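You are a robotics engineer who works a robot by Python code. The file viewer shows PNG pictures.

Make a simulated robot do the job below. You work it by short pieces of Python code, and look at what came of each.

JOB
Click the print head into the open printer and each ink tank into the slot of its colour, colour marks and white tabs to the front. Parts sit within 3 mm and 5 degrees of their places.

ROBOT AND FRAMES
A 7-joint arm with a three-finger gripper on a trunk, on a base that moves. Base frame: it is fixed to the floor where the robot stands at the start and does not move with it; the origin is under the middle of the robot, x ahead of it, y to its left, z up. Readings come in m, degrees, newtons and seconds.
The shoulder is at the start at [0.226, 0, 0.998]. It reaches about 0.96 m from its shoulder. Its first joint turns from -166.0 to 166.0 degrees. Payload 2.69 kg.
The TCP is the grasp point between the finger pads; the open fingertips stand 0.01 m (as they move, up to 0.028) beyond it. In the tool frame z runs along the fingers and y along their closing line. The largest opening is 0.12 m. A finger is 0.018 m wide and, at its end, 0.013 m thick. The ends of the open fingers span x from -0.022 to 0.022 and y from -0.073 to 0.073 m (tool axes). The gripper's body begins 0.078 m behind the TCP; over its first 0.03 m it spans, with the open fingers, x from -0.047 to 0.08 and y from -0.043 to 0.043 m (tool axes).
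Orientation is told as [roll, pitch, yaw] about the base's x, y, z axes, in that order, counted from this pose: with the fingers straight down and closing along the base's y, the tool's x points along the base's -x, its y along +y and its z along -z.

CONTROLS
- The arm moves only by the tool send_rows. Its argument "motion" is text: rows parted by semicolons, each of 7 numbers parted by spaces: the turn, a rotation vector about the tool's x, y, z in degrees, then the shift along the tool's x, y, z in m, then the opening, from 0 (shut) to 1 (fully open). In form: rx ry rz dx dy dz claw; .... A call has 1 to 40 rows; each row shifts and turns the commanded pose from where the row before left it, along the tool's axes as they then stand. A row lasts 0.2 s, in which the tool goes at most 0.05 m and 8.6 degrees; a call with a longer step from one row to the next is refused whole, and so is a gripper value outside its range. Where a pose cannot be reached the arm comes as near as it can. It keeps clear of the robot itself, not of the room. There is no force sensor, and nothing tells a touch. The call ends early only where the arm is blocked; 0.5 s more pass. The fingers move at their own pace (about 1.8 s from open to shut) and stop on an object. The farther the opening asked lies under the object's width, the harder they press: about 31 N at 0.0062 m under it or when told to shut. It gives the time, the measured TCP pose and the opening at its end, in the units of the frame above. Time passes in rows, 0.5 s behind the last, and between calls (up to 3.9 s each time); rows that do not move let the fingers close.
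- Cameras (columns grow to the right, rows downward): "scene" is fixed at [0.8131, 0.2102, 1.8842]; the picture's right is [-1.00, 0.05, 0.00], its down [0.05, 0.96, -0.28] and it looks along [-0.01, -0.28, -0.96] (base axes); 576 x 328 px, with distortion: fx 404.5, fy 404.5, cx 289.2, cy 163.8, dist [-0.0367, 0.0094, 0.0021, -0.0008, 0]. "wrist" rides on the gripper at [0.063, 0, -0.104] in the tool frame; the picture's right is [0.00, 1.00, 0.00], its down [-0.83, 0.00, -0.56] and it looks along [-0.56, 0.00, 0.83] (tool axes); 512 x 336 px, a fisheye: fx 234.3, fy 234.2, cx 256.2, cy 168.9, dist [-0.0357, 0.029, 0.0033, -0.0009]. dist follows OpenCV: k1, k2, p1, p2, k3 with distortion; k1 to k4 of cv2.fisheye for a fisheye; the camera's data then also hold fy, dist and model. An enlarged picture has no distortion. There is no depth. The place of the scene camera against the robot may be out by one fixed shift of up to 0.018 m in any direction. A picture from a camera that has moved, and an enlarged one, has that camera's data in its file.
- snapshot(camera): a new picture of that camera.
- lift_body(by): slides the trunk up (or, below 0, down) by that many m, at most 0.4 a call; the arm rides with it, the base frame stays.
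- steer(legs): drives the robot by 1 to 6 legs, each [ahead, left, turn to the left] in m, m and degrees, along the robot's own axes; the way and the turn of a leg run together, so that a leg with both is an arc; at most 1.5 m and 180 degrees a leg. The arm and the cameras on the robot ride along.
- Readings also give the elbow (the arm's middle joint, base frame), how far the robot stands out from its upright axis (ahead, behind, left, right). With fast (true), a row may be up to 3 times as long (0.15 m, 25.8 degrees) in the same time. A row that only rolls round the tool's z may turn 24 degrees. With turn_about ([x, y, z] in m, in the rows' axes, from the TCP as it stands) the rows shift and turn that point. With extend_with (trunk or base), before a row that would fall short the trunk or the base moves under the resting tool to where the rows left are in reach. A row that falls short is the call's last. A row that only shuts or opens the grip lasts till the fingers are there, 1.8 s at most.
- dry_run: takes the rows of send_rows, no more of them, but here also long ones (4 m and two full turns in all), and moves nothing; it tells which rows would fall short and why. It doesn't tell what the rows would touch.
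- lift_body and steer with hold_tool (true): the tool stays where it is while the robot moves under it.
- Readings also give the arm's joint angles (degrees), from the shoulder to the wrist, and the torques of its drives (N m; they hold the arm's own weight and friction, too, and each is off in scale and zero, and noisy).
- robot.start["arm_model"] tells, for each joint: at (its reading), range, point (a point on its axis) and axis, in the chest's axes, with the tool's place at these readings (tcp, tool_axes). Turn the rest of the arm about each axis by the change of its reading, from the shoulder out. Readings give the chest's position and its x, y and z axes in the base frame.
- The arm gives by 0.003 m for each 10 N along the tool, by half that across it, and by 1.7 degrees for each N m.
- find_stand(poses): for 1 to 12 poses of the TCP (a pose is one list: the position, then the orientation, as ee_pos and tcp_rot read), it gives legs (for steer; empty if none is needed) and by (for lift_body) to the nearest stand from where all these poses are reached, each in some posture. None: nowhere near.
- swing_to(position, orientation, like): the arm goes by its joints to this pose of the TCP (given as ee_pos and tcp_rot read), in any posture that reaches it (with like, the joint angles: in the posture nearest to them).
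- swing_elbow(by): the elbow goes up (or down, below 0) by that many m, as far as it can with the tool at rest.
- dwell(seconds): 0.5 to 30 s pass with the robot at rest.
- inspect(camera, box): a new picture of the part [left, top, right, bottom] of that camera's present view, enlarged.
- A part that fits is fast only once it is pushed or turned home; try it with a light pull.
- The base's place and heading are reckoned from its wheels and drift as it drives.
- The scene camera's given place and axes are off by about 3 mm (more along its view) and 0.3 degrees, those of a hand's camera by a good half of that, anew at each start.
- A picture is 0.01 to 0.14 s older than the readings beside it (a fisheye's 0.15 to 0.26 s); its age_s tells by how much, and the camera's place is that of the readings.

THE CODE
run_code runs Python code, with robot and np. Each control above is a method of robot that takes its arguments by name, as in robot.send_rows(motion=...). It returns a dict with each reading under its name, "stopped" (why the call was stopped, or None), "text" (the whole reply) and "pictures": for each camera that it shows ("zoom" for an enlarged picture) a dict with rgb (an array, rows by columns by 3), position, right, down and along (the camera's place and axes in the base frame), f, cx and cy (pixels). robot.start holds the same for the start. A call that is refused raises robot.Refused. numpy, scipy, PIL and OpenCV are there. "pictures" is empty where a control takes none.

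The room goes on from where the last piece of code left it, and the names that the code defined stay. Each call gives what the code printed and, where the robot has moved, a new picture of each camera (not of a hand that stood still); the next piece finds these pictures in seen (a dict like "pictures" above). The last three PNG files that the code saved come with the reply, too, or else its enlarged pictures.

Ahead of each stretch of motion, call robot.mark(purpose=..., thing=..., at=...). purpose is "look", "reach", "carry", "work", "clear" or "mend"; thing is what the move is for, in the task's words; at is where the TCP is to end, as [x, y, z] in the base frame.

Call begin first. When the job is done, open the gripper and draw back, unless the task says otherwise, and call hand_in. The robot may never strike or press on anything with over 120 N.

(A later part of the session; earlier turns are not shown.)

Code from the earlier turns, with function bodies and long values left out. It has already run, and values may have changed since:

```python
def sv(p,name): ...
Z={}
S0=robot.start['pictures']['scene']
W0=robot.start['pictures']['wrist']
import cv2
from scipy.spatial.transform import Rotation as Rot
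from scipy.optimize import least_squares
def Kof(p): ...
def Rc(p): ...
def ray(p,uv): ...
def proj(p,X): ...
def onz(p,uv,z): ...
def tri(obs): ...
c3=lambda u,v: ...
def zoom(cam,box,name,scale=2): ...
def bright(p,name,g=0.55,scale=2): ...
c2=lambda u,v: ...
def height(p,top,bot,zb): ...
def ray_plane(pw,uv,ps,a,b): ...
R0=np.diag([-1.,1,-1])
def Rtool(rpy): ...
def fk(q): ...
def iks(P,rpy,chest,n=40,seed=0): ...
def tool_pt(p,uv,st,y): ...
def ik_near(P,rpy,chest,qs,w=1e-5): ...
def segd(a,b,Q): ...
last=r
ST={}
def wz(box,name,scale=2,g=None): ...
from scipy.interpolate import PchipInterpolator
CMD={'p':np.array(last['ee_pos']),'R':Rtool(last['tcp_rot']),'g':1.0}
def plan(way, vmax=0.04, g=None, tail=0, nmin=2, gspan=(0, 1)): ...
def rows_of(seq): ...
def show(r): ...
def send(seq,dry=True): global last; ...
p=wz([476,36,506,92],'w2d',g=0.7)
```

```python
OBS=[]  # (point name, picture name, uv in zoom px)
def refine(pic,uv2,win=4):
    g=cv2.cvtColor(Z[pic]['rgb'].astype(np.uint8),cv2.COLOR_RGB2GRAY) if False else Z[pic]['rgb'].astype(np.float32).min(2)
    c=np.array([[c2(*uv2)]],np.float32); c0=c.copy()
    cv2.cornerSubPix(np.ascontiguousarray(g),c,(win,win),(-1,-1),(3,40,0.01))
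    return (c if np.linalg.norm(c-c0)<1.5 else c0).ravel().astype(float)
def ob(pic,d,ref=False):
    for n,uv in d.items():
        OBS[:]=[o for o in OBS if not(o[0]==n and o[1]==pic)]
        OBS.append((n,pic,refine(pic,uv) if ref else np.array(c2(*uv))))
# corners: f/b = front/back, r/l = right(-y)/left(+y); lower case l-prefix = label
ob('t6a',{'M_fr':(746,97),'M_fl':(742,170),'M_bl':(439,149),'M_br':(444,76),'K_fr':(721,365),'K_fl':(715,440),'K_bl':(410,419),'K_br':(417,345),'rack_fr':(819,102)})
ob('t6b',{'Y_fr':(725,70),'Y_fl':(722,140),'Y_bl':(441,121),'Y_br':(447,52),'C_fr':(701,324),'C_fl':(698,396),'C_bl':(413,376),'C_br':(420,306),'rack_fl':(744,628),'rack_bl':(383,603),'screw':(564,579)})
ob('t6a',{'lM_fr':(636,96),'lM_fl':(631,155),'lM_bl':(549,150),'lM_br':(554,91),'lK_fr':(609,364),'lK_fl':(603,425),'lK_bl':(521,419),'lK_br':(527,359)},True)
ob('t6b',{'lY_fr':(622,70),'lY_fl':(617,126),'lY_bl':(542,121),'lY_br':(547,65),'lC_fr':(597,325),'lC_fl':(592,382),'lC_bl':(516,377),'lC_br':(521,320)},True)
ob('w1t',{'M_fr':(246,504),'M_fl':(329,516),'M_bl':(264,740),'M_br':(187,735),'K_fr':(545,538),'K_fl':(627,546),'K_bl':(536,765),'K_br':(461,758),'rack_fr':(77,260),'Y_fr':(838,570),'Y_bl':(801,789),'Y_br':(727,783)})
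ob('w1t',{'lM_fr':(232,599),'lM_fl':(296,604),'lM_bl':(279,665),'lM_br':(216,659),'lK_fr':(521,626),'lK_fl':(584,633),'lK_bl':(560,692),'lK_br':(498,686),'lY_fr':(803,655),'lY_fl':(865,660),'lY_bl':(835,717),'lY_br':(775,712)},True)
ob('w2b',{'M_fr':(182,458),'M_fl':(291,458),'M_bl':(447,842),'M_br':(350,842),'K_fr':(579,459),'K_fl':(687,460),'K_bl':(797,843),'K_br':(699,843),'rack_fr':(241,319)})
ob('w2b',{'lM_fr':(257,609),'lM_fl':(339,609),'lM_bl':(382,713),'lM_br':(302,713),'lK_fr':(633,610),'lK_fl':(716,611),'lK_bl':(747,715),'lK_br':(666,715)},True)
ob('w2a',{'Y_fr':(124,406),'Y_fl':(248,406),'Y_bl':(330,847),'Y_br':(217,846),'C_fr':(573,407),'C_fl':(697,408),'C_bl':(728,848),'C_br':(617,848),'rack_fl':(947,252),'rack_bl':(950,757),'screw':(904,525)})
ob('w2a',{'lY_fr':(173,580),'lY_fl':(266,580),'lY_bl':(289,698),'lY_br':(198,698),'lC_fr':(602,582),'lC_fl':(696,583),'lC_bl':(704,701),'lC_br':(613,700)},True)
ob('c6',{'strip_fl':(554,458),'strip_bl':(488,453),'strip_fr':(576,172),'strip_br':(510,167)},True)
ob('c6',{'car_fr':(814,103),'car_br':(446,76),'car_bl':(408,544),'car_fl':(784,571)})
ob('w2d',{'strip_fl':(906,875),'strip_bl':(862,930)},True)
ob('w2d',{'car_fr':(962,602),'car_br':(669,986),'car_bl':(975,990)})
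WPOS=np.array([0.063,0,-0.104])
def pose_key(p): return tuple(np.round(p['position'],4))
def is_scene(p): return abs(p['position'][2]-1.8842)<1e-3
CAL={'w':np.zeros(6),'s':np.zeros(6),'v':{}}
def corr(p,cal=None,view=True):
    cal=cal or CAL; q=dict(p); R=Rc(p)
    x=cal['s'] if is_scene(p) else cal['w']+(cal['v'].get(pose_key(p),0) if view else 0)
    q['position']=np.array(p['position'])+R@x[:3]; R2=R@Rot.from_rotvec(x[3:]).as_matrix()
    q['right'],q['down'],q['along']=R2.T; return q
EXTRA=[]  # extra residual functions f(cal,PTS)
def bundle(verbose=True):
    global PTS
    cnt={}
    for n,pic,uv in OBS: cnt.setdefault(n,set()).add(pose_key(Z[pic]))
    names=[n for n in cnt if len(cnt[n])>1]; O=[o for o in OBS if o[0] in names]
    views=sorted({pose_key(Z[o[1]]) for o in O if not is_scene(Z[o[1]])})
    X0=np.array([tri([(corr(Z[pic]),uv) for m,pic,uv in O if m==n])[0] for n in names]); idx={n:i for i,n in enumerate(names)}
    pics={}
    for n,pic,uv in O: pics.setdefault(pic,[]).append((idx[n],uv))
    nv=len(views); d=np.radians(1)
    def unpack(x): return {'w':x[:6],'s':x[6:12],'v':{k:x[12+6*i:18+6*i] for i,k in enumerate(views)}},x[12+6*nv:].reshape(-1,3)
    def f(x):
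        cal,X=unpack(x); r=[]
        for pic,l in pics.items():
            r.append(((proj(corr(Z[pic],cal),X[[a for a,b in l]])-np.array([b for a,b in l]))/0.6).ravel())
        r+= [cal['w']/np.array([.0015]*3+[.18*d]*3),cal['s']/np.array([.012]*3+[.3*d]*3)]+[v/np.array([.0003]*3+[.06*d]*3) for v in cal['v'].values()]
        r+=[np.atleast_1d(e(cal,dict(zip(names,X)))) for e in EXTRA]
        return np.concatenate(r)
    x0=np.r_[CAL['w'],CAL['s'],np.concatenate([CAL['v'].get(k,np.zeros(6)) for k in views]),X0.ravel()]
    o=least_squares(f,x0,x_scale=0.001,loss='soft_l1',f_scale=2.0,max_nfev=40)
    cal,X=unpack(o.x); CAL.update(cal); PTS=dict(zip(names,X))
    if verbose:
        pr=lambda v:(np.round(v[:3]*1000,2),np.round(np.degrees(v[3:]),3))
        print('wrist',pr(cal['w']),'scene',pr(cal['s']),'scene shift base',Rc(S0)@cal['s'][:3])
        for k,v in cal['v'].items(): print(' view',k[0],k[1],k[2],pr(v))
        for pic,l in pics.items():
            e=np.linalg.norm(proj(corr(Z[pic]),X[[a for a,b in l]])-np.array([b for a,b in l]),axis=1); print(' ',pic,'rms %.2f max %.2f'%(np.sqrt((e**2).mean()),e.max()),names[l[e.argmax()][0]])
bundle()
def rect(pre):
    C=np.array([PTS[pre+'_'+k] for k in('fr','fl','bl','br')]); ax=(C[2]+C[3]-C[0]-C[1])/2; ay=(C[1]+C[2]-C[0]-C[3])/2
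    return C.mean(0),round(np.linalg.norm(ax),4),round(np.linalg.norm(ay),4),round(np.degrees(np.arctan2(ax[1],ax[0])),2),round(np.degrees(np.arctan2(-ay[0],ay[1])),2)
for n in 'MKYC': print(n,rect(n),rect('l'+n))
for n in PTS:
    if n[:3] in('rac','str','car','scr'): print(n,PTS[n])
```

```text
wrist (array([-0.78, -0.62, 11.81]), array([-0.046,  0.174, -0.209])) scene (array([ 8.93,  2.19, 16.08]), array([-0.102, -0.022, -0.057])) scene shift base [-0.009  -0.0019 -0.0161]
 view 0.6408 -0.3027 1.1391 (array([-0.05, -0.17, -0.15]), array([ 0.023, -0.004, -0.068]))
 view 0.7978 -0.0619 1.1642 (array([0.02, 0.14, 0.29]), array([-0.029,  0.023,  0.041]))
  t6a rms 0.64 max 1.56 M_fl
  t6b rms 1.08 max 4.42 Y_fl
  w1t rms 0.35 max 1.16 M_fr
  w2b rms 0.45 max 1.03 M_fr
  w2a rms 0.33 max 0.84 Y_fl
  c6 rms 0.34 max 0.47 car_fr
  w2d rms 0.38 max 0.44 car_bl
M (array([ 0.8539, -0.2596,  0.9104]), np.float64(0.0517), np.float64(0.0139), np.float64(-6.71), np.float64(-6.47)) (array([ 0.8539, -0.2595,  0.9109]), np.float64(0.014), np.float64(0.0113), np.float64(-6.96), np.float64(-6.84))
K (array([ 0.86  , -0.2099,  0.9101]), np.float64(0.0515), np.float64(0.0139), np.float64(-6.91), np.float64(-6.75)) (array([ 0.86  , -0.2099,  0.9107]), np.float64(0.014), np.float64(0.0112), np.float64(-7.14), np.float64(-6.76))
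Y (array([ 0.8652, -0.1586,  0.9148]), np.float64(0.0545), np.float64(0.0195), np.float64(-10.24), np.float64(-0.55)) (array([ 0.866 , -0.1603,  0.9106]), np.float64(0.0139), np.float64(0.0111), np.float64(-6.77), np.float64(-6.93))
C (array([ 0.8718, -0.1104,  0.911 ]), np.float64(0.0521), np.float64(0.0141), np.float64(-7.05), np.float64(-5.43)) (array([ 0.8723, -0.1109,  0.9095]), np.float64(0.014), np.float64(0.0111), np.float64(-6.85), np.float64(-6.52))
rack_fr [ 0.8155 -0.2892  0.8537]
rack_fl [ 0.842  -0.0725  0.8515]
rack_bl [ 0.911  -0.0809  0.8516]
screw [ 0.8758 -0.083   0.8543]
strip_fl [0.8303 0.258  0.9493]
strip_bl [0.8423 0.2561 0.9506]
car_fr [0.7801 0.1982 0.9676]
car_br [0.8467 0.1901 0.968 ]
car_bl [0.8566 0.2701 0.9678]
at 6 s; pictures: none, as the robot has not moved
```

```python
import inspect as _i, time
def flat(cal,P):
    r=[]
    for n in 'MKYC':
        zs=np.array([P[k][2] for k in P if k[:2]==n+'_' or k[:3]=='l'+n+'_']); r+=list((zs-zs.mean())/0.0003)
    zs=np.array([P[k][2] for k in P if k[:2] in('lM','lK','lY','lC')]); r+=list((zs-zs.mean())/0.0005)
    zs=np.array([P[k][2] for k in P if k[:4]=='rack']); r+=list((zs-zs.mean())/0.0005)
    return np.array(r)
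EXTRA[:]=[flat]
def bundle(verbose=True):
    global PTS
    cnt={}
    for n,pic,uv in OBS: cnt.setdefault(n,set()).add(pose_key(Z[pic]))
    names=[n for n in cnt if len(cnt[n])>1]; O=[o for o in OBS if o[0] in names]
    views=sorted({pose_key(Z[o[1]]) for o in O if not is_scene(Z[o[1]])})
    X0=np.array([PTS[n] if n in PTS else tri([(corr(Z[pic]),uv) for m,pic,uv in O if m==n])[0] for n in names]); idx={n:i for i,n in enumerate(names)}
    pics={}
    for n,pic,uv in O: pics.setdefault(pic,[]).append((idx[n],uv))
    pics={k:(np.array([a for a,b in l]),np.array([b for a,b in l])) for k,l in pics.items()}
    nv=len(views); d=np.radians(1)
    def unpack(x): return {'w':x[:6],'s':x[6:12],'v':{k:x[12+6*i:18+6*i] for i,k in enumerate(views)}},x[12+6*nv:].reshape(-1,3)
    def f(x):
        cal,X=unpack(x); r=[]
        for pic,(a,b) in pics.items():
            e=((proj(corr(Z[pic],cal),X[a])-b)/0.6).ravel(); r.append(e/(1+(e/3)**2)**.25)
        r+= [cal['w']/np.array([.0015]*3+[.18*d]*3),cal['s']/np.array([.012]*3+[.3*d]*3)]+[v/np.array([.0003]*3+[.06*d]*3) for v in cal['v'].values()]
        r+=[np.atleast_1d(e(cal,dict(zip(names,X)))) for e in EXTRA]
        return np.concatenate(r)
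    x=np.r_[CAL['w'],CAL['s'],np.concatenate([CAL['v'].get(k,np.zeros(6)) for k in views]),X0.ravel()]
    for it in range(10):
        r0=f(x); J=np.array([(f(x+1e-6*e)-r0)/1e-6 for e in np.eye(len(x))]).T
        dx=-np.linalg.lstsq(J,r0,rcond=None)[0]; x=x+dx
        if np.abs(dx).max()<2e-5: break
    cal,X=unpack(x); CAL.update(cal); PTS=dict(zip(names,X))
    if verbose:
        sd=np.sqrt(np.diag(np.linalg.inv(J.T@J)))
        pr=lambda v:(np.round(v[:3]*1000,2),np.round(np.degrees(v[3:]),3))
        print('it',it,'chi2',(f(x)**2).sum(),'dof',len(r0)-len(x)); print('wrist',pr(cal['w']),'sd',pr(sd[:6])); print('scene',pr(cal['s']),'scene shift base',Rc(S0)@cal['s'][:3])
        for k,v in cal['v'].items(): print(' view',k[0],k[1],k[2],pr(v))
        for pic,(a,b) in pics.items():
            e=np.linalg.norm(proj(corr(Z[pic]),X[a])-b,axis=1); print(' ',pic,'rms %.2f max %.2f'%(np.sqrt((e**2).mean()),e.max()),names[a[e.argmax()]])
CAL.update(w=np.zeros(6),v={})
bundle()
for n in 'MKYC': print(n,rect(n),rect('l'+n))
for n in PTS:
    if n[:3] in('rac','str','car','scr'): print(n,PTS[n])
```

```text
it 9 chi2 5218.726037013112 dof 140
wrist (array([ 0.43,  0.34, -0.02]), array([ 0.359, -0.176, -0.257])) sd (array([1.47, 1.49, 1.48]), array([0.139, 0.12 , 0.103]))
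scene (array([10.13, -4.37, 15.11]), array([-0.346,  0.133, -0.199])) scene shift base [-0.0105 -0.0078 -0.0133]
 view 0.6408 -0.3027 1.1391 (array([ 0.05, -0.19,  0.12]), array([ 0.068,  0.005, -0.037]))
 view 0.7978 -0.0619 1.1642 (array([-0.03,  0.2 , -0.12]), array([-0.028, -0.025,  0.008]))
  t6a rms 0.45 max 0.76 lK_bl
  t6b rms 0.26 max 0.48 Y_fl
  w1t rms 2.30 max 4.27 lY_fl
  w2b rms 23.62 max 30.58 rack_fr
  w2a rms 12.26 max 18.69 Y_fr
  c6 rms 0.19 max 0.24 car_bl
  w2d rms 36.81 max 49.09 car_fr
M (array([ 0.8499, -0.2592,  0.9151]), np.float64(0.052), np.float64(0.0139), np.float64(-6.95), np.float64(-5.56)) (array([ 0.8502, -0.2591,  0.9154]), np.float64(0.0139), np.float64(0.0114), np.float64(-7.13), np.float64(-6.75))
K (array([ 0.8559, -0.2096,  0.9152]), np.float64(0.0517), np.float64(0.0137), np.float64(-6.55), np.float64(-6.37)) (array([ 0.8561, -0.2096,  0.9155]), np.float64(0.014), np.float64(0.0111), np.float64(-7.03), np.float64(-7.18))
Y (array([ 0.8617, -0.1603,  0.9153]), np.float64(0.0519), np.float64(0.0138), np.float64(-6.81), np.float64(-5.32)) (array([ 0.8621, -0.1603,  0.9154]), np.float64(0.0138), np.float64(0.0111), np.float64(-6.85), np.float64(-7.18))
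C (array([ 0.8677, -0.1109,  0.9154]), np.float64(0.0518), np.float64(0.0137), np.float64(-6.83), np.float64(-5.58)) (array([ 0.8681, -0.111 ,  0.9153]), np.float64(0.0139), np.float64(0.0109), np.float64(-6.87), np.float64(-6.63))
rack_fr [ 0.8115 -0.2895  0.8565]
rack_fl [ 0.8377 -0.0729  0.8564]
rack_bl [ 0.9064 -0.0813  0.8562]
screw [ 0.8715 -0.0835  0.8589]
strip_fl [0.8261 0.2562 0.9496]
strip_bl [0.8381 0.2544 0.9508]
car_fr [0.7757 0.1961 0.9687]
car_br [0.8426 0.1881 0.9692]
car_bl [0.8523 0.2684 0.9673]
at 6 s; pictures: none, as the robot has not moved
```

```python
def bundle(verbose=True):
    global PTS
    cnt={}
    for n,pic,uv in OBS: cnt.setdefault(n,set()).add(pose_key(Z[pic]))
    names=[n for n in cnt if len(cnt[n])>1]; O=[o for o in OBS if o[0] in names]
    views=sorted({pose_key(Z[o[1]]) for o in O if not is_scene(Z[o[1]])})
    X0=np.array([PTS[n] if n in PTS else tri([(corr(Z[pic]),uv) for m,pic,uv in O if m==n])[0] for n in names]); idx={n:i for i,n in enumerate(names)}
    pics={}
    for n,pic,uv in O: pics.setdefault(pic,[]).append((idx[n],uv))
    pics={k:(np.array([a for a,b in l]),np.array([b for a,b in l])) for k,l in pics.items()}
    nv=len(views); d=np.radians(1); no=2*len(O)
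    def unpack(x): return {'w':x[:6],'s':x[6:12],'v':{k:x[12+6*i:18+6*i] for i,k in enumerate(views)}},x[12+6*nv:].reshape(-1,3)
    def f(x):
        cal,X=unpack(x); r=[((proj(corr(Z[pic],cal),X[a])-b)/0.6).ravel() for pic,(a,b) in pics.items()]
        r+= [cal['w']/np.array([.0015]*3+[.18*d]*3),cal['s']/np.array([.012]*3+[.3*d]*3)]+[v/np.array([.0003]*3+[.06*d]*3) for v in cal['v'].values()]
        r+=[np.atleast_1d(e(cal,dict(zip(names,X)))) for e in EXTRA]
        return np.concatenate(r)
    x=np.r_[CAL['w'],CAL['s'],np.concatenate([CAL['v'].get(k,np.zeros(6)) for k in views]),X0.ravel()]
    for it in range(10):
        r0=f(x); J=np.array([(f(x+1e-6*e)-r0)/1e-6 for e in np.eye(len(x))]).T
        w=np.ones(len(r0))
        if it>1: w[:no]=1/np.sqrt(1+(r0[:no]/3)**2)
        J=J*w[:,None]; dx=-np.linalg.lstsq(J,r0*w,rcond=None)[0]; x=x+dx
        if it>2 and np.abs(dx).max()<3e-5: break
    cal,X=unpack(x); CAL.update(cal); PTS=dict(zip(names,X))
    if verbose:
        sd=np.sqrt(np.diag(np.linalg.inv(J.T@J)))
        pr=lambda v:(np.round(v[:3]*1000,2),np.round(np.degrees(v[3:]),3))
        print('it',it,'chi2',(f(x)**2).sum(),'dof',len(r0)-len(x)); print('wrist',pr(cal['w']),'sd',pr(sd[:6])); print('scene',pr(cal['s']),'scene shift base',Rc(S0)@cal['s'][:3])
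        for k,v in cal['v'].items(): print(' view',k[0],k[1],k[2],pr(v))
        for pic,(a,b) in pics.items():
            e=np.linalg.norm(proj(corr(Z[pic]),X[a])-b,axis=1); print(' ',pic,'rms %.2f max %.2f'%(np.sqrt((e**2).mean()),e.max()),names[a[e.argmax()]])
def rect(pre):
    C=np.array([PTS[pre+'_'+k] for k in('fr','fl','bl','br')]); ax=(C[2]+C[3]-C[0]-C[1])/2; ay=(C[1]+C[2]-C[0]-C[3])/2
    return C.mean(0),np.array([np.linalg.norm(ax),np.linalg.norm(ay),np.degrees(np.arctan2(ax[1],ax[0])),np.degrees(np.arctan2(-ay[0],ay[1]))])
bundle()
for n in 'MKYC': print(n,*rect(n),*rect('l'+n))
for n in PTS:
    if n[:3] in('rac','str','car','scr'): print(n,PTS[n])
```

```text
it 4 chi2 96.5327435421828 dof 140
wrist (array([0.6 , 0.46, 0.17]), array([ 0.122,  0.319, -0.173])) sd (array([1.47, 1.49, 1.48]), array([0.124, 0.099, 0.1  ]))
scene (array([11.8 ,  1.75,  6.4 ]), array([-0.084,  0.17 , -0.182])) scene shift base [-0.0118  0.0005 -0.0066]
 view 0.6408 -0.3027 1.1391 (array([ 0.11, -0.11, -0.16]), array([ 0.028,  0.021, -0.048]))
 view 0.7978 -0.0619 1.1642 (array([-0.08,  0.13,  0.17]), array([-0.014,  0.014,  0.029]))
  t6a rms 0.58 max 1.40 M_fl
  t6b rms 0.57 max 1.32 Y_fl
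  w1t rms 0.53 max 1.88 M_fr
  w2b rms 0.53 max 0.99 K_fr
  w2a rms 0.33 max 0.59 Y_bl
  c6 rms 0.31 max 0.38 car_bl
  w2d rms 0.36 max 0.49 car_bl
M [ 0.848  -0.2571  0.92  ] [ 0.0518  0.0139 -6.7902 -6.2962] [ 0.848  -0.2571  0.9203] [ 0.014   0.0113 -6.8385 -6.8008]
K [ 0.854  -0.2073  0.9198] [ 0.0516  0.0139 -6.9245 -6.6961] [ 0.854  -0.2074  0.9202] [ 0.014   0.0112 -7.0445 -6.8365]
Y [ 0.8599 -0.1577  0.9201] [ 0.0519  0.014  -6.8921 -6.3181] [ 0.86   -0.1577  0.9203] [ 0.0139  0.0111 -6.7244 -6.8563]
C [ 0.8659 -0.1079  0.9204] [ 0.052   0.0139 -6.8542 -6.4669] [ 0.8661 -0.1081  0.9203] [ 0.014   0.011  -6.8283 -6.7771]
rack_fr [ 0.8094 -0.2868  0.8631]
rack_fl [ 0.8356 -0.0697  0.8628]
rack_bl [ 0.9044 -0.078   0.8627]
screw [ 0.8693 -0.0802  0.8651]
strip_fl [0.824  0.2602 0.9606]
strip_bl [0.8359 0.2584 0.9618]
car_fr [0.7739 0.2005 0.9788]
car_br [0.8404 0.1925 0.979 ]
car_bl [0.8502 0.2723 0.979 ]
at 6 s; pictures: none, as the robot has not moved
```

```python
C=lambda n:corr(Z[n])
print('support top',tri([(C('w1p'),c2(938,751)),(C('lid'),c2(405,281))]))
print('support base',tri([(C('w1p'),c2(830,650)),(C('lid'),c2(468,338))]))
print('paper top',tri([(C('w1p'),c2(1000,803)),(C('lid'),c2(398,324))]))
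ZT=0.860
print(height(C('h6'),c2(788,159),c2(841,179),ZT)); print(height(C('h6'),c2(636,586),c2(694,590),ZT))
H=np.array([onz(C('h6'),c2(*q),0.899) for q in [(788,159),(636,586),(301,479),(460,57)]]); print(H,H.mean(0),np.linalg.norm(H[0]-H[1]),np.linalg.norm(H[1]-H[2]))
print('printer back',onz(C('lid'),c2(400,45),0.994),onz(C('lid2'),c2(478,650),0.994))
Cc=np.array([onz(C('c6'),c2(*q),0.979) for q in [(814,103),(784,571),(408,544),(446,76)]]); print(Cc,Cc.mean(0),np.linalg.norm(Cc[0]-Cc[1]),np.linalg.norm(Cc[1]-Cc[2]))
p=zoom('scene',[200,0,330,140],'s2g')
```

```text
support top (array([0.9377, 0.0826, 1.0817]), [0.0038, 0.0038])
support base (array([0.937 , 0.0837, 0.9936]), [0.0029, 0.0029])
paper top (array([0.9378, 0.0947, 1.1102]), [0.0004, 0.0004])
(array([1.0311, 0.1111, 0.86  ]), array([1.0311, 0.1112, 0.8989]))
(array([1.0547, 0.1785, 0.86  ]), array([1.0548, 0.1786, 0.8978]))
[[1.0311 0.1112 0.899 ]
 [1.0545 0.1786 0.899 ]
 [1.1095 0.159  0.899 ]
 [1.0859 0.0918 0.899 ]] [1.0702 0.1352 0.899 ] 0.07133452395723545 0.05842061748706597
printer back [0.9578 0.0007 0.994 ] [0.9936 0.2968 0.994 ]
[[0.7738 0.2004 0.979 ]
 [0.7836 0.2801 0.979 ]
 [0.8501 0.2723 0.979 ]
 [0.8405 0.1924 0.979 ]] [0.812  0.2363 0.979 ] 0.08029827478959818 0.0668817169534901
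at 6 s; pictures: s2g.png
```

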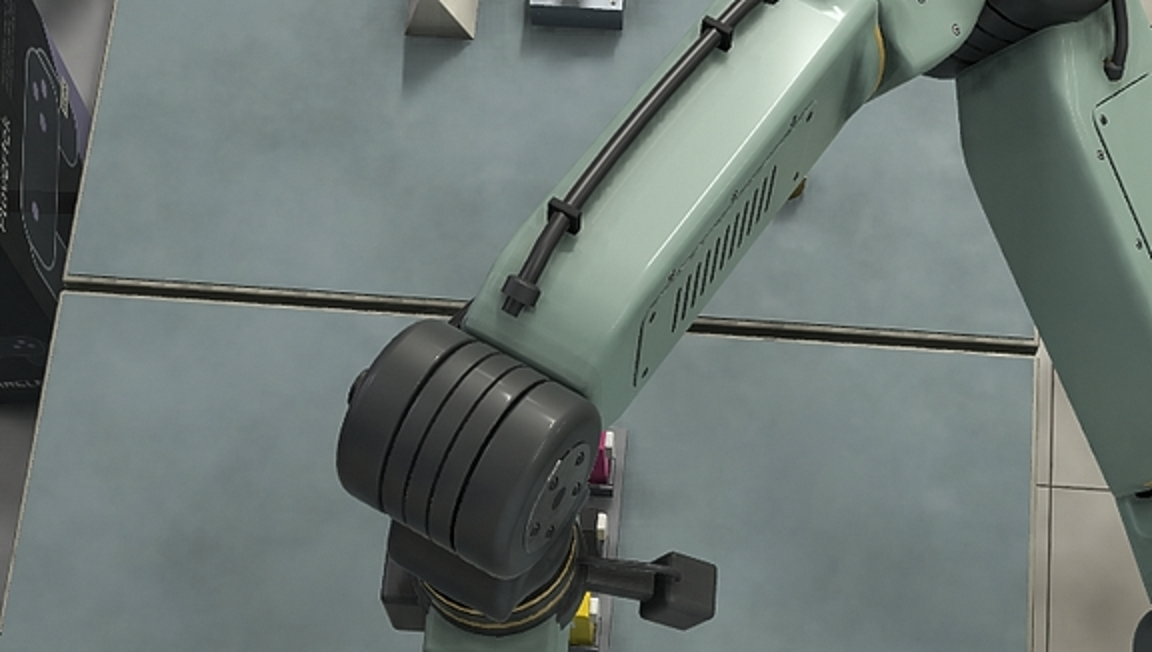

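```python
p=wz([110,115,190,215],'fl2'); p=wz([325,100,405,230],'fr2')
robot.mark(purpose='reach',thing='print head',at=[1.070,0.135,0.965])
r=send(plan([[0.98,-0.055,1.055,-12],[1.068,0.03,1.02,-17.5],[1.072,0.115,0.985,-19.4],[1.070,0.135,0.965,-19.4]],g=0.76))
wz([170,90,345,265],'w3h',g=0.6)
```

```text
{'t': 9.1, 'ee_pos': [1.0726, 0.1362, 0.9649], 'tcp_rot': [0.0, 0.3, -19.4], 'gripper_width': 0.0907, 'joint angles': [18.3, 110.7, -91.8, 71.0, 110.3, -95.0, 72.8], 'joint torques': [0.7, 21.36, 11.36, -2.96, 0.1, 0.27, 0.14], 'elbow': [0.834, -0.1329, 1.1559], 'chest position': [0.4009, -0.0596, 1.031], 'stopped': None}
rows 12 err mm [ 2.6  1.2 -0.1]
at 9 s; pictures: scene, wrist, fl2.png, fr2.png, w3h.png
```

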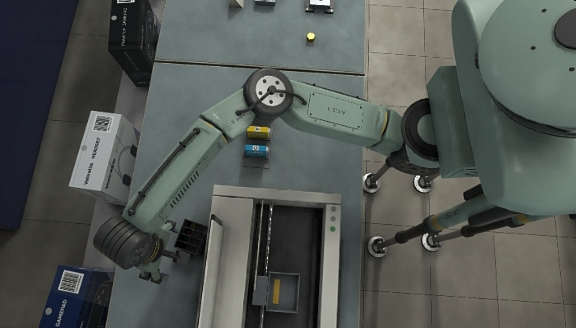

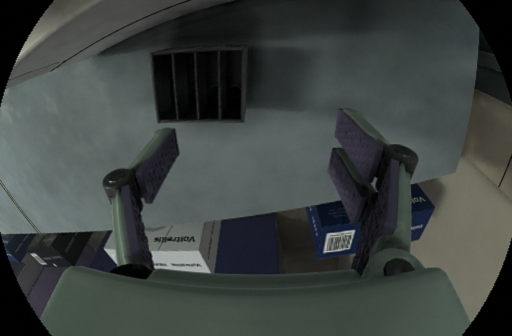

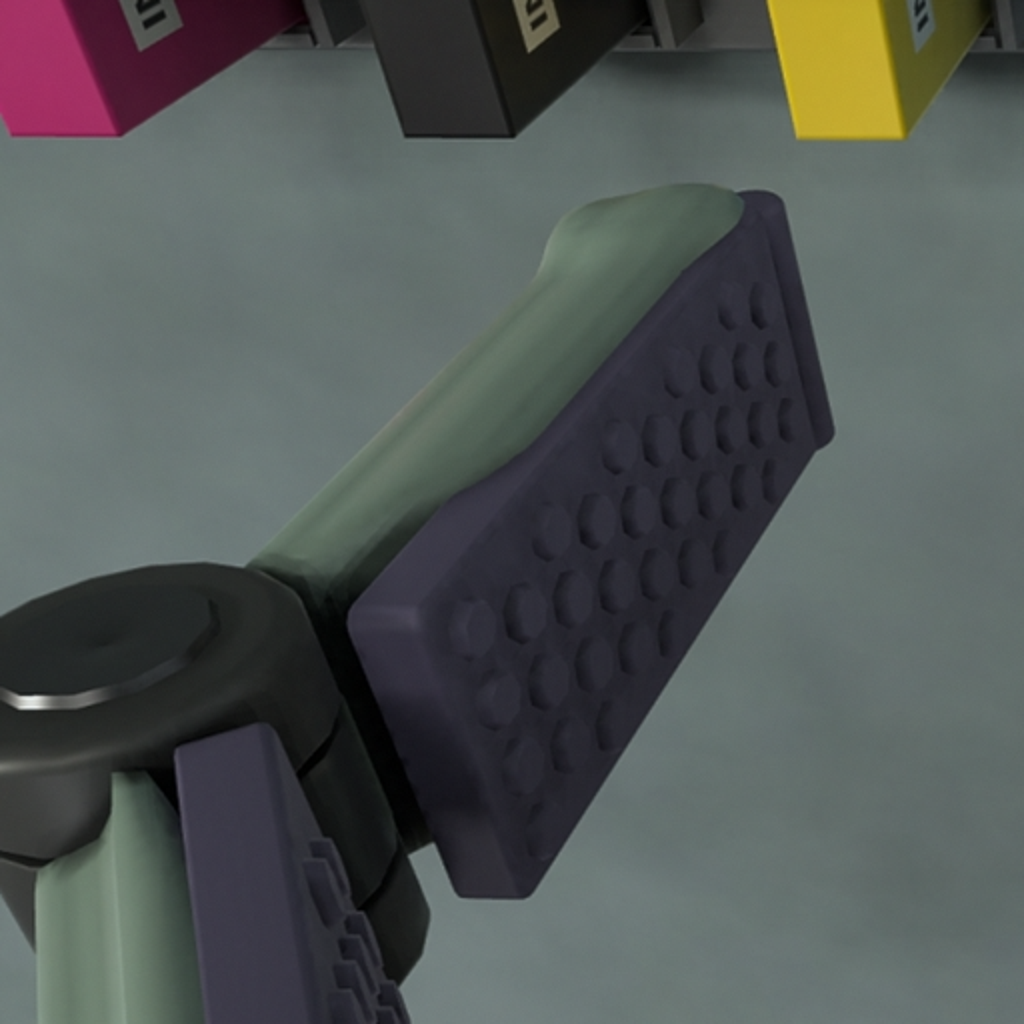

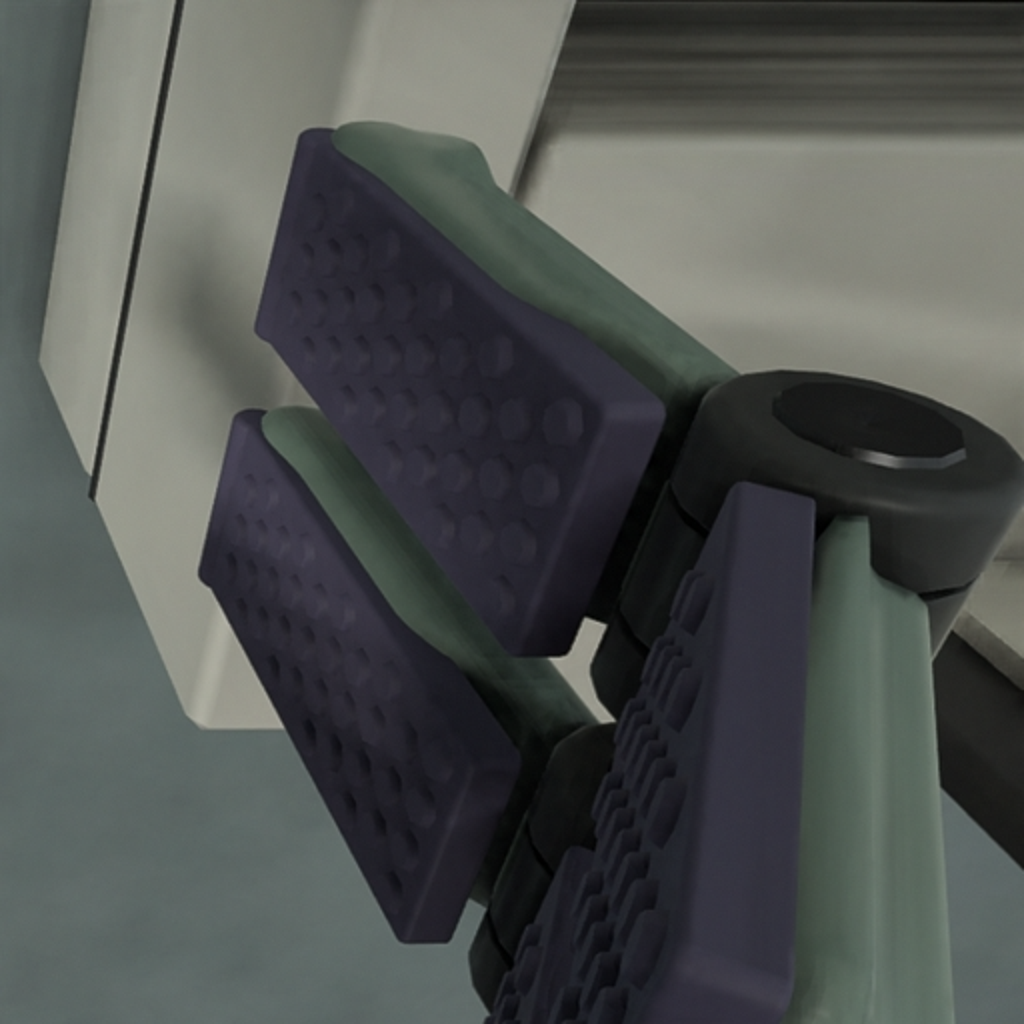

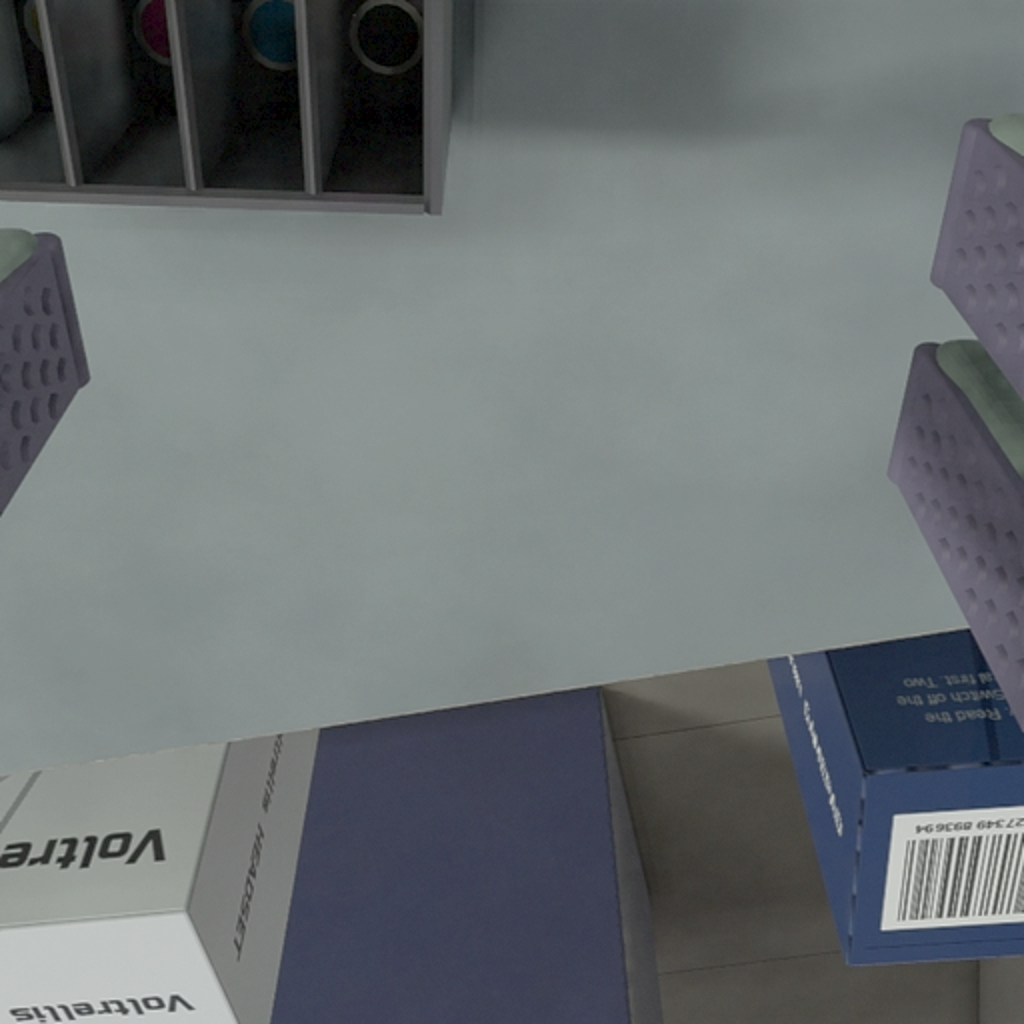

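```python
p=zoom('scene',[140,205,225,290],'s3h'); bright(p,'s3h',0.6)
wz([140,30,260,140],'w3h2',g=0.55)
wz([20,0,490,200],'w3w',g=0.7)
print(last['text'])
```

```text
t: 9.1
ee_pos: [1.0726, 0.1362, 0.9649]
tcp_rot: [0.0, 0.3, -19.4]
gripper_width: 0.0907
joint angles: [18.3, 110.7, -91.8, 71.0, 110.3, -95.0, 72.8]
joint torques: [0.7, 21.36, 11.36, -2.96, 0.1, 0.27, 0.14]
elbow: [0.834, -0.1329, 1.1559]
joints allow a turn about the tool's z of: [100.0, -240.0]
trunk travel left (down, up): [-0.609, 0.004]
robot x, y, heading: [0.2769, -0.0601, 0.3]
stands out: [0.848, 0.306, 0.306, 0.306]
chest position: [0.4009, -0.0596, 1.031]
chest axes: [[1.0, 0.0012, -0.0001], [-0.0012, 1.0, 0.0], [0.0001, 0.0, 1.0]]
at 9 s; pictures: s3h.png, w3h2.png, w3w.png
```

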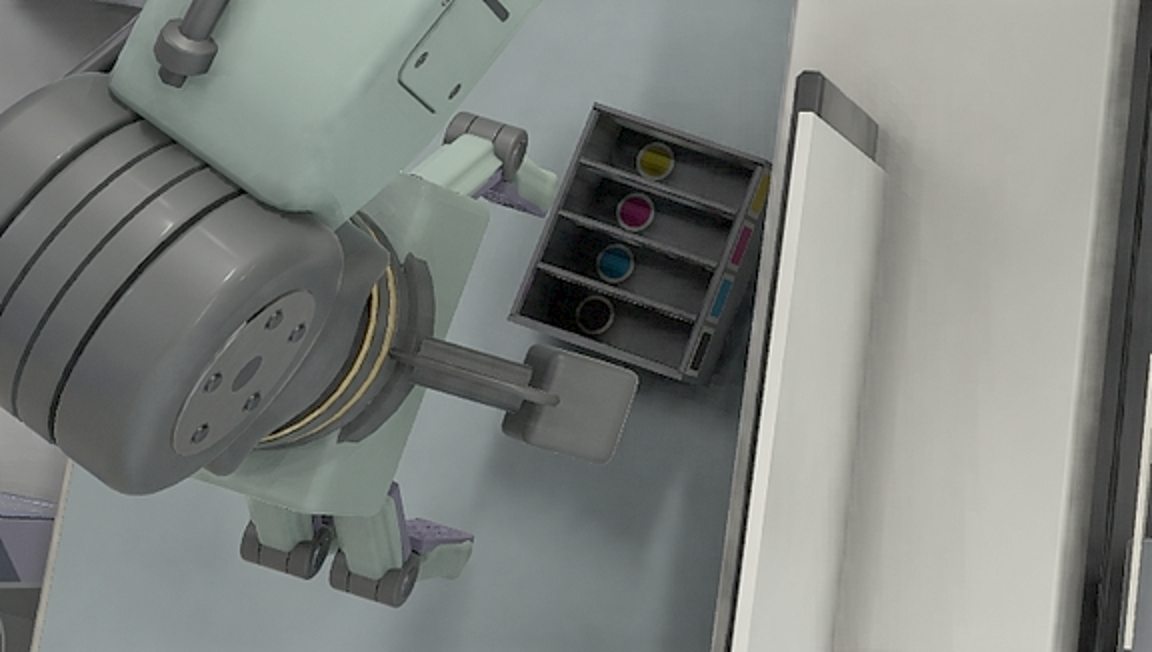

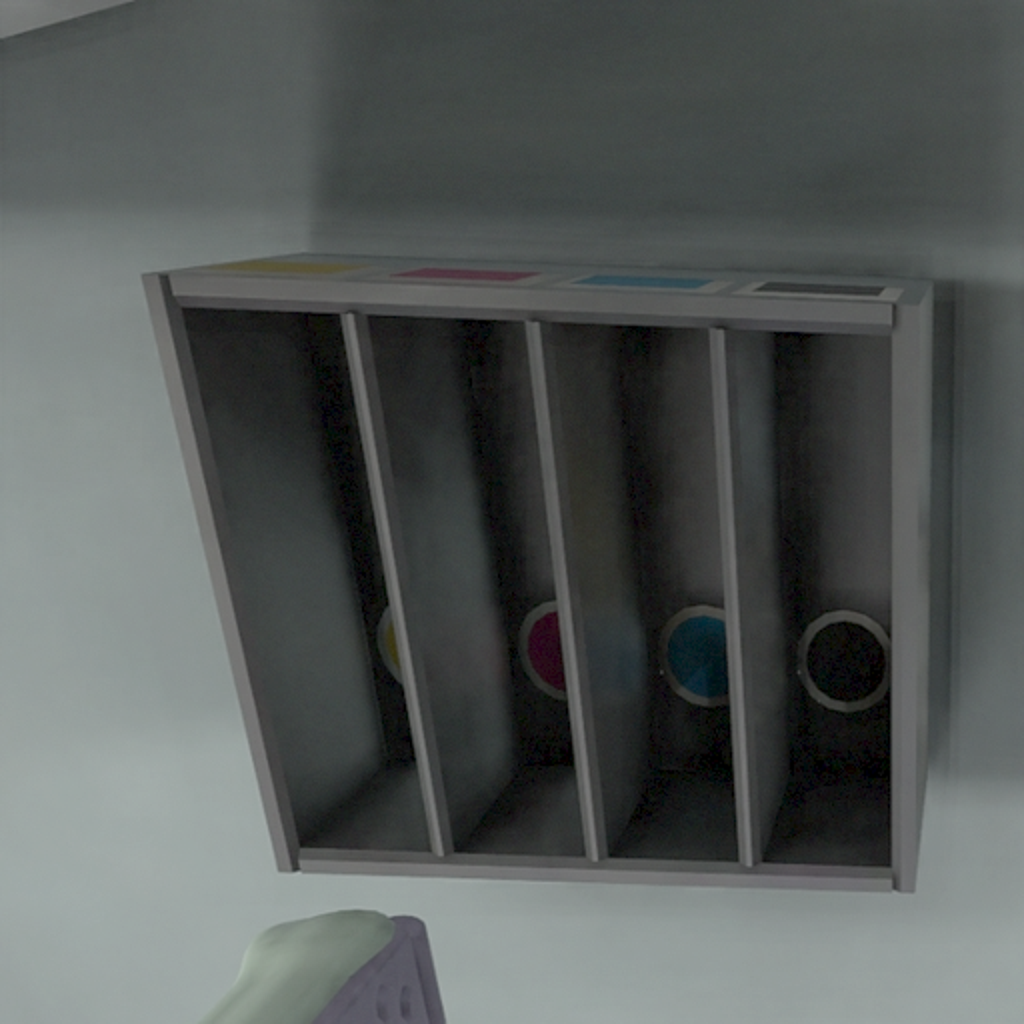

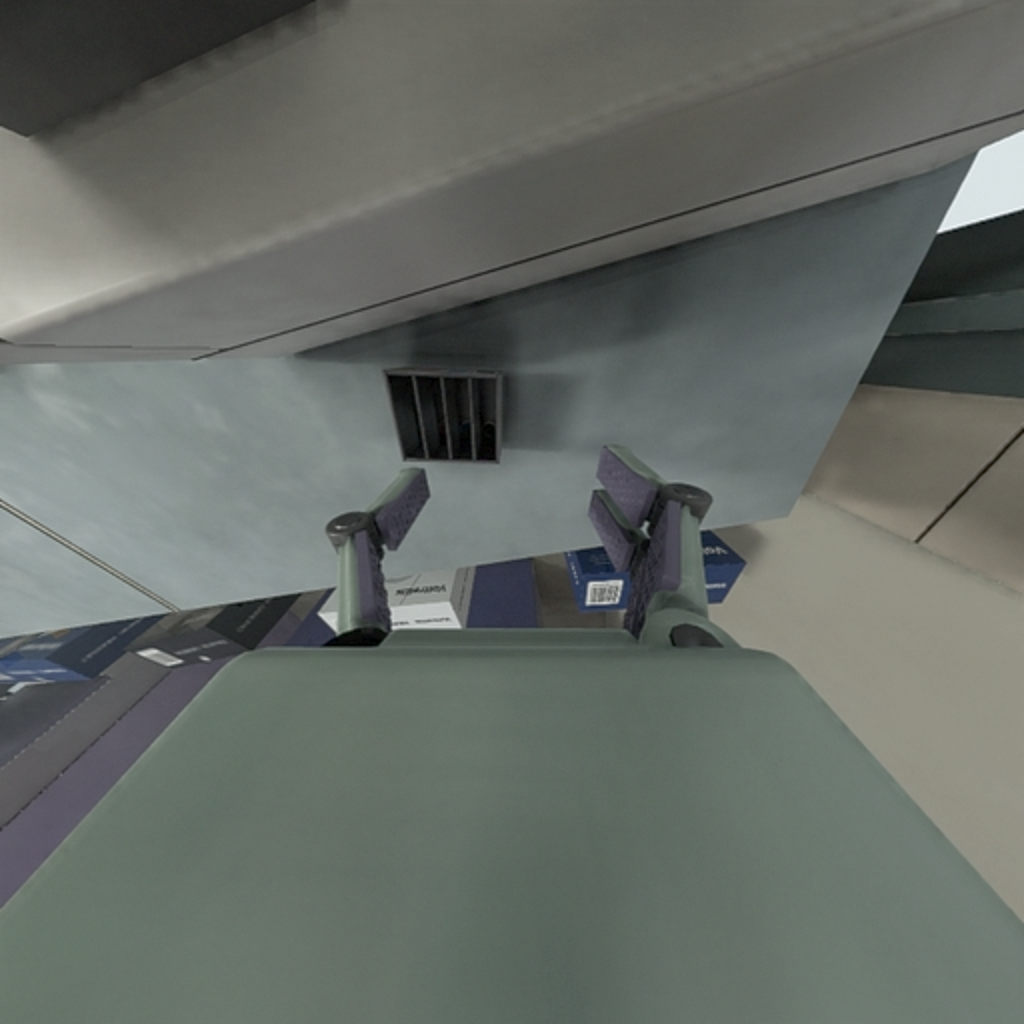

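```python
ob('w3h2',{'h_fr':(144,274),'h_fl':(919,302),'h_bl':(914,891),'h_br':(279,871)})
ob('s3h',{'h_fr':(757,158),'h_fl':(683,382),'h_bl':(508,319),'h_br':(595,102)})
for n in('h_fr','h_fl','h_bl','h_br'): print(n,tri([(C(o[1]),o[2]) for o in OBS if o[0]==n]))
for z in (0.897,0.899,0.901):
    for pic in('w3h2','s3h'):
        Hh=np.array([onz(C(pic),o[2],z) for o in OBS if o[1]==pic]); ax=(Hh[2]+Hh[3]-Hh[0]-Hh[1])/2; ay=(Hh[1]+Hh[2]-Hh[0]-Hh[3])/2
        print(z,pic,Hh.mean(0),np.linalg.norm(ax).round(4),np.linalg.norm(ay).round(4),np.degrees(np.arctan2(ax[1],ax[0])).round(2),np.degrees(np.arctan2(-ay[0],ay[1])).round(2))
print('support back base',onz(C('w3w'),c2(25,134),0.994),onz(C('w3w'),c2(300,5),0.994))
print('printer back top',[onz(C('w3w'),c2(*q),0.992) for q in[(10,335),(400,195),(800,50)]])
print('printer back bottom',[onz(C('w3w'),c2(*q),0.86) for q in[(298,353),(640,255),(965,163)]])
for pic,w,uvs in [('fl2',-0.0981/2,[(782,200),(835,432)]),('fr2',0.0981/2,[(303,135),(255,328),(238,415),(198,572)]),('fl',-0.0601,[(832,288),(875,435)]),('fr',0.0601,[(165,186),(118,340),(97,405),(60,528)]),('w3h',-0.0907/2,[(58,240),(89,378)]),('w3h',0.0907/2,[(968,124),(931,277),(918,348),(888,473)])]:
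    s=ST.get(pic,robot.start); print(pic,[tool_pt(C(pic),c2(*uv),s,w) for uv in uvs])
```

```text
h_fr (array([0.9936, 0.0757, 0.8909]), [0.0004, 0.0004])
h_fl (array([1.0211, 0.1444, 0.8703]), [0.0017, 0.0017])
h_bl (array([1.0691, 0.126 , 0.9086]), [0.0033, 0.0033])
h_br (array([1.0483, 0.0549, 0.8916]), [0.0026, 0.0026])
0.897 w3h2 [1.0349 0.1026 0.897 ] 0.0598 0.0736 -20.95 -20.71
0.897 s3h [1.0305 0.0999 0.897 ] 0.0572 0.0716 -21.64 -19.58
0.899 w3h2 [1.0346 0.1032 0.899 ] 0.0591 0.0728 -20.95 -20.71
0.899 s3h [1.0301 0.1001 0.899 ] 0.0571 0.0715 -21.64 -19.58
0.901 w3h2 [1.0343 0.1038 0.901 ] 0.0584 0.0719 -20.95 -20.71
0.901 s3h [1.0296 0.1003 0.901 ] 0.057 0.0713 -21.64 -19.58
support back base [0.9508 0.0833 0.994 ] [0.9577 0.1408 0.994 ]
printer back top [array([0.9659, 0.0351, 0.992 ]), array([0.9785, 0.1446, 0.992 ]), array([0.9868, 0.2185, 0.992 ])]
printer back bottom [array([0.9613, 0.0104, 0.86  ]), array([0.9895, 0.249 , 0.86  ]), array([1.0097, 0.4159, 0.86  ])]
fl2 [array([ 0.0078, -0.0491,  0.0202]), array([-0.0102, -0.0491,  0.0206])]
fr2 [array([0.0246, 0.0491, 0.0112]), array([0.008 , 0.0491, 0.0116]), array([0.0001, 0.0491, 0.0109]), array([-0.0167,  0.0491,  0.0115])]
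fl [array([ 0.0064, -0.0601,  0.0129]), array([-0.0116, -0.0601,  0.013 ])]
fr [array([0.0239, 0.0601, 0.0037]), array([0.0072, 0.0601, 0.0036]), array([-0.0008,  0.0601,  0.0038]), array([-0.0174,  0.0601,  0.0037])]
w3h [array([ 0.0129, -0.0454,  0.0126]), array([-0.0039, -0.0454,  0.0132])]
w3h [array([0.0268, 0.0454, 0.0102]), array([0.0104, 0.0454, 0.0108]), array([0.0024, 0.0454, 0.01  ]), array([-0.0142,  0.0454,  0.0105])]
at 9 s; pictures: none, as the robot has not moved
```

```python
def mount(p,s):
    Rt=Rtool(s['tcp_rot']); return Rt.T@(np.array(p['position'])-np.array(s['ee_pos'])),Rt.T@Rc(p)
th=np.radians(33.8); MN=np.array([[0,1,0],[-np.cos(th),0,-np.sin(th)],[-np.sin(th),0,np.cos(th)]]).T
for n,p,s in [('W0',W0,robot.start),('fl',Z['fl'],robot.start)]+[(n,Z[n],ST[n]) for n in('w1t','w2a','fl2','w3h','w3h2','w3w')]+[('seen',seen['wrist'],last),('last',last['pictures'].get('wrist',seen['wrist']),last)]:
    t,R=mount(p,s); print(n,p['position'],t,np.degrees(Rot.from_matrix(R@MN.T).as_rotvec()).round(2))
r=robot.snapshot(camera='wrist'); print(r['text'],r['pictures']['wrist']['position'])
```

```text
W0 [ 0.3657 -0.2413  1.1032] [ 0.0628  0.001  -0.1032] [-0.1  -0.   -0.23]
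fl [ 0.3657 -0.2413  1.1032] [ 0.0628  0.001  -0.1032] [-0.1  -0.   -0.23]
w1t [ 0.6408 -0.3027  1.1391] [ 0.0624 -0.0007 -0.1034] [-0.14  0.02 -0.18]
w2a [ 0.7978 -0.0619  1.1642] [ 0.0634  0.0007 -0.1038] [ 0.01  0.01 -0.3 ]
fl2 [ 0.7978 -0.0619  1.1642] [ 0.0634  0.0007 -0.1038] [ 0.01  0.01 -0.3 ]
w3h [1.0113 0.1571 1.0697] [ 0.0653 -0.0006 -0.1045] [ 0.   -0.15 -0.26]
w3h2 [1.0113 0.1571 1.0697] [ 0.0653 -0.0006 -0.1045] [ 0.   -0.15 -0.26]
w3w [1.0113 0.1571 1.0697] [ 0.0653 -0.0006 -0.1045] [ 0.   -0.15 -0.26]
seen [1.0113 0.1571 1.0697] [ 0.0653 -0.0006 -0.1045] [ 0.   -0.15 -0.26]
last [1.0113 0.1571 1.0697] [ 0.0653 -0.0006 -0.1045] [ 0.   -0.15 -0.26]
taken [1.0113 0.1571 1.0697]
at 9 s; pictures: none, as the robot has not moved
```

```python
MR=Rot.from_rotvec(np.radians([-0.05,-0.02,-0.24])).as_matrix()@MN; MT=np.array([0.063,0,-0.104])
def tool_of(p):   # tool pose implied by a wrist picture's given pose
    R=Rc(p); U,_,Vt=np.linalg.svd(R); R=U@Vt; Rt=R@MR.T; return np.array(p['position'])-Rt@MT,Rt
def tcam(pic,cal=None):   # the picture's camera in the tool frame
    p=Z[pic] if isinstance(pic,str) else pic; cal=cal or CAL; q=dict(p); x=cal['w']
    q['position']=MT+MR@x[:3]; q['right'],q['down'],q['along']=(MR@Rot.from_rotvec(x[3:]).as_matrix()).T; return q
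def on_y(p,uv,y):
    o,d=ray(p,uv); return o+d*(y-o[1])/d[1]
FING=[(0.1202,'fl',[(832,288),(875,435)],'fr',[(165,186),(118,340),(97,405),(60,528)]),
      (0.0981,'fl2',[(782,200),(835,432)],'fr2',[(303,135),(255,328),(238,415),(198,572)]),
      (0.0907,'w3h',[(58,240),(89,378)],'w3h',[(968,124),(931,277),(918,348),(888,473)])]
def fing(cal,P=None,pr=False):
    r=[]
    for w,pl,ul,prr,ur in FING:
        L=np.array([on_y(tcam(pl,cal),c2(*u),-w/2) for u in ul]).mean(0); Rr=np.array([on_y(tcam(prr,cal),c2(*u),w/2) for u in ur]).mean(0)
        r+=[L[0]/0.0006,Rr[0]/0.0006,(L[2]-Rr[2])/0.0008]
        if pr: print(w,L,Rr)
    return np.array(r)
fing(CAL,pr=True)
src=_i.getsource(bundle) if False else None
VS=[0.0008,0.12]
def bundle(verbose=True):
    global PTS
    cnt={}
    for n,pic,uv in OBS: cnt.setdefault(n,set()).add(pose_key(Z[pic]))
    names=[n for n in cnt if len(cnt[n])>1]; O=[o for o in OBS if o[0] in names]
    views=sorted({pose_key(Z[o[1]]) for o in O if not is_scene(Z[o[1]])})
    X0=np.array([PTS[n] if n in PTS else tri([(corr(Z[pic]),uv) for m,pic,uv in O if m==n])[0] for n in names]); idx={n:i for i,n in enumerate(names)}
    pics={}
    for n,pic,uv in O: pics.setdefault(pic,[]).append((idx[n],uv))
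    pics={k:(np.array([a for a,b in l]),np.array([b for a,b in l])) for k,l in pics.items()}
    nv=len(views); d=np.radians(1); no=2*len(O)
    def unpack(x): return {'w':x[:6],'s':x[6:12],'v':{k:x[12+6*i:18+6*i] for i,k in enumerate(views)}},x[12+6*nv:].reshape(-1,3)
    def f(x):
        cal,X=unpack(x); r=[((proj(corr(Z[pic],cal),X[a])-b)/0.6).ravel() for pic,(a,b) in pics.items()]
        r+= [cal['w']/np.array([.0015]*3+[.18*d]*3),cal['s']/np.array([.012]*3+[.3*d]*3)]+[v/np.array([VS[0]]*3+[VS[1]*d]*3) for v in cal['v'].values()]
        r+=[np.atleast_1d(e(cal,dict(zip(names,X)))) for e in EXTRA]
        return np.concatenate(r)
    x=np.r_[CAL['w'],CAL['s'],np.concatenate([CAL['v'].get(k,np.zeros(6)) for k in views]),X0.ravel()]
    for it in range(10):
        r0=f(x); J=np.array([(f(x+1e-6*e)-r0)/1e-6 for e in np.eye(len(x))]).T
        w=np.ones(len(r0))
        if it>1: w[:no]=1/np.sqrt(1+(r0[:no]/3)**2)
        J=J*w[:,None]; dx=-np.linalg.lstsq(J,r0*w,rcond=None)[0]; x=x+dx
        if it>2 and np.abs(dx).max()<3e-5: break
    cal,X=unpack(x); CAL.update(cal); PTS=dict(zip(names,X))
    if verbose:
        sd=np.sqrt(np.diag(np.linalg.inv(J.T@J)))
        pr=lambda v:(np.round(v[:3]*1000,2),np.round(np.degrees(v[3:]),3))
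        print('it',it,'chi2',(f(x)**2).sum(),'dof',len(r0)-len(x)); print('wrist',*pr(cal['w']),'sd',*pr(sd[:6])); print('scene',*pr(cal['s']),'scene shift base',Rc(S0)@cal['s'][:3])
        for k,v in cal['v'].items(): print(' view',k[0],k[1],k[2],*pr(v))
        for pic,(a,b) in pics.items():
            e=np.linalg.norm(proj(corr(Z[pic]),X[a])-b,axis=1); print(' ',pic,'rms %.2f max %.2f'%(np.sqrt((e**2).mean()),e.max()),names[a[e.argmax()]])
def flat2(cal,P):
    r=[]
    for pre in('h_','car_'):
        zs=np.array([P[k][2] for k in P if k.startswith(pre)]); r+=list((zs-zs.mean())/0.0003)
    return np.array(r)
EXTRA[:]=[flat,flat2,fing]
bundle(); fing(CAL,pr=True)
for n in 'MKYC': print(n,*rect('l'+n))
print('h',*rect('h'))
for n in PTS:
    if n[:3] in('rac','str','car','scr'): print(n,PTS[n])
```

```text
0.1202 [-0.0013 -0.0601  0.01  ] [0.0023 0.0601 0.005 ]
0.0981 [-0.0007 -0.0491  0.0188] [0.003  0.0491 0.0123]
0.0907 [ 0.0015 -0.0454  0.0155] [0.0052 0.0454 0.0091]
it 7 chi2 177.1032501968993 dof 160
wrist [-0.34  1.73  1.18] [ 0.103  0.147 -0.02 ] sd [0.31 0.88 1.25] [0.126 0.114 0.104]
scene [ 9.6   0.4  -1.26] [-0.202  0.129  0.013] scene shift base [-0.0096  0.0012  0.0011]
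 view 0.6408 -0.3027 1.1391 [-0.17 -0.65 -0.66] [ 0.096 -0.037 -0.064]
 view 0.7978 -0.0619 1.1642 [0.77 1.11 0.84] [-0.055  0.149  0.054]
 view 1.0113 0.1571 1.0697 [-0.58 -0.35 -0.11] [ 0.031 -0.031 -0.019]
  t6a rms 0.57 max 1.45 M_fl
  t6b rms 0.57 max 1.34 Y_fl
  w1t rms 0.52 max 1.79 M_fr
  w2b rms 0.53 max 0.99 K_fr
  w2a rms 0.33 max 0.62 Y_bl
  c6 rms 0.33 max 0.49 car_fr
  w2d rms 0.37 max 0.54 car_bl
  w3h2 rms 0.20 max 0.23 h_bl
  s3h rms 2.15 max 4.12 h_fr
0.1202 [-0.0014 -0.0601  0.0076] [-0.0009  0.0601  0.0075]
0.0981 [-0.0005 -0.0491  0.0156] [-0.0004  0.0491  0.0156]
0.0907 [ 0.0018 -0.0454  0.0122] [0.0017 0.0454 0.0125]
M [ 0.8509 -0.2592  0.9178] [ 0.0141  0.0114 -7.0747 -6.9671]
K [ 0.8572 -0.2091  0.9178] [ 0.0141  0.0113 -7.2755 -7.0211]
Y [ 0.8634 -0.159   0.9178] [ 0.014   0.0112 -6.9373 -7.055 ]
C [ 0.8696 -0.1089  0.9178] [ 0.0141  0.0111 -7.0132 -6.9676]
h [1.0348 0.1014 0.9001] [  0.0586   0.0722 -21.1905 -20.9164]
rack_fr [ 0.812  -0.2891  0.8598]
rack_fl [ 0.8391 -0.07    0.8595]
rack_bl [ 0.9086 -0.0786  0.8594]
screw [ 0.8732 -0.0807  0.8618]
strip_fl [0.8282 0.2632 0.9588]
strip_bl [0.8403 0.2613 0.96  ]
car_fr [0.7775 0.2029 0.9771]
car_br [0.8446 0.1947 0.9773]
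car_bl [0.8547 0.2754 0.9773]
at 9 s; pictures: none, as the robot has not moved
```

```python
last=robot.dwell(seconds=0.5); show(last)
p=wz([170,90,345,265],'w4f',g=0.6); print(p['position'],p['age_s'],tool_of(p)[0])
p=wz([140,30,260,140],'w4h',g=0.55)
p=zoom('scene',[165,212,215,262],'s4h'); bright(p,'s4h',0.6)
```

```text
{'t': 9.6, 'ee_pos': [1.0725, 0.1361, 0.965], 'tcp_rot': [0.0, 0.3, -19.4], 'gripper_width': 0.0907, 'joint angles': [18.3, 110.7, -91.8, 71.0, 110.4, -95.0, 72.8], 'joint torques': [0.44, 21.92, 11.38, -3.08, 0.09, 0.24, 0.17], 'elbow': [0.834, -0.1329, 1.1559], 'chest position': [0.4009, -0.0596, 1.031], 'stopped': None}
[1.0113 0.1569 1.0698] 0.168 [1.0704 0.1361 0.9656]
at 10 s; pictures: scene, wrist, w4f.png, w4h.png, s4h.png
```

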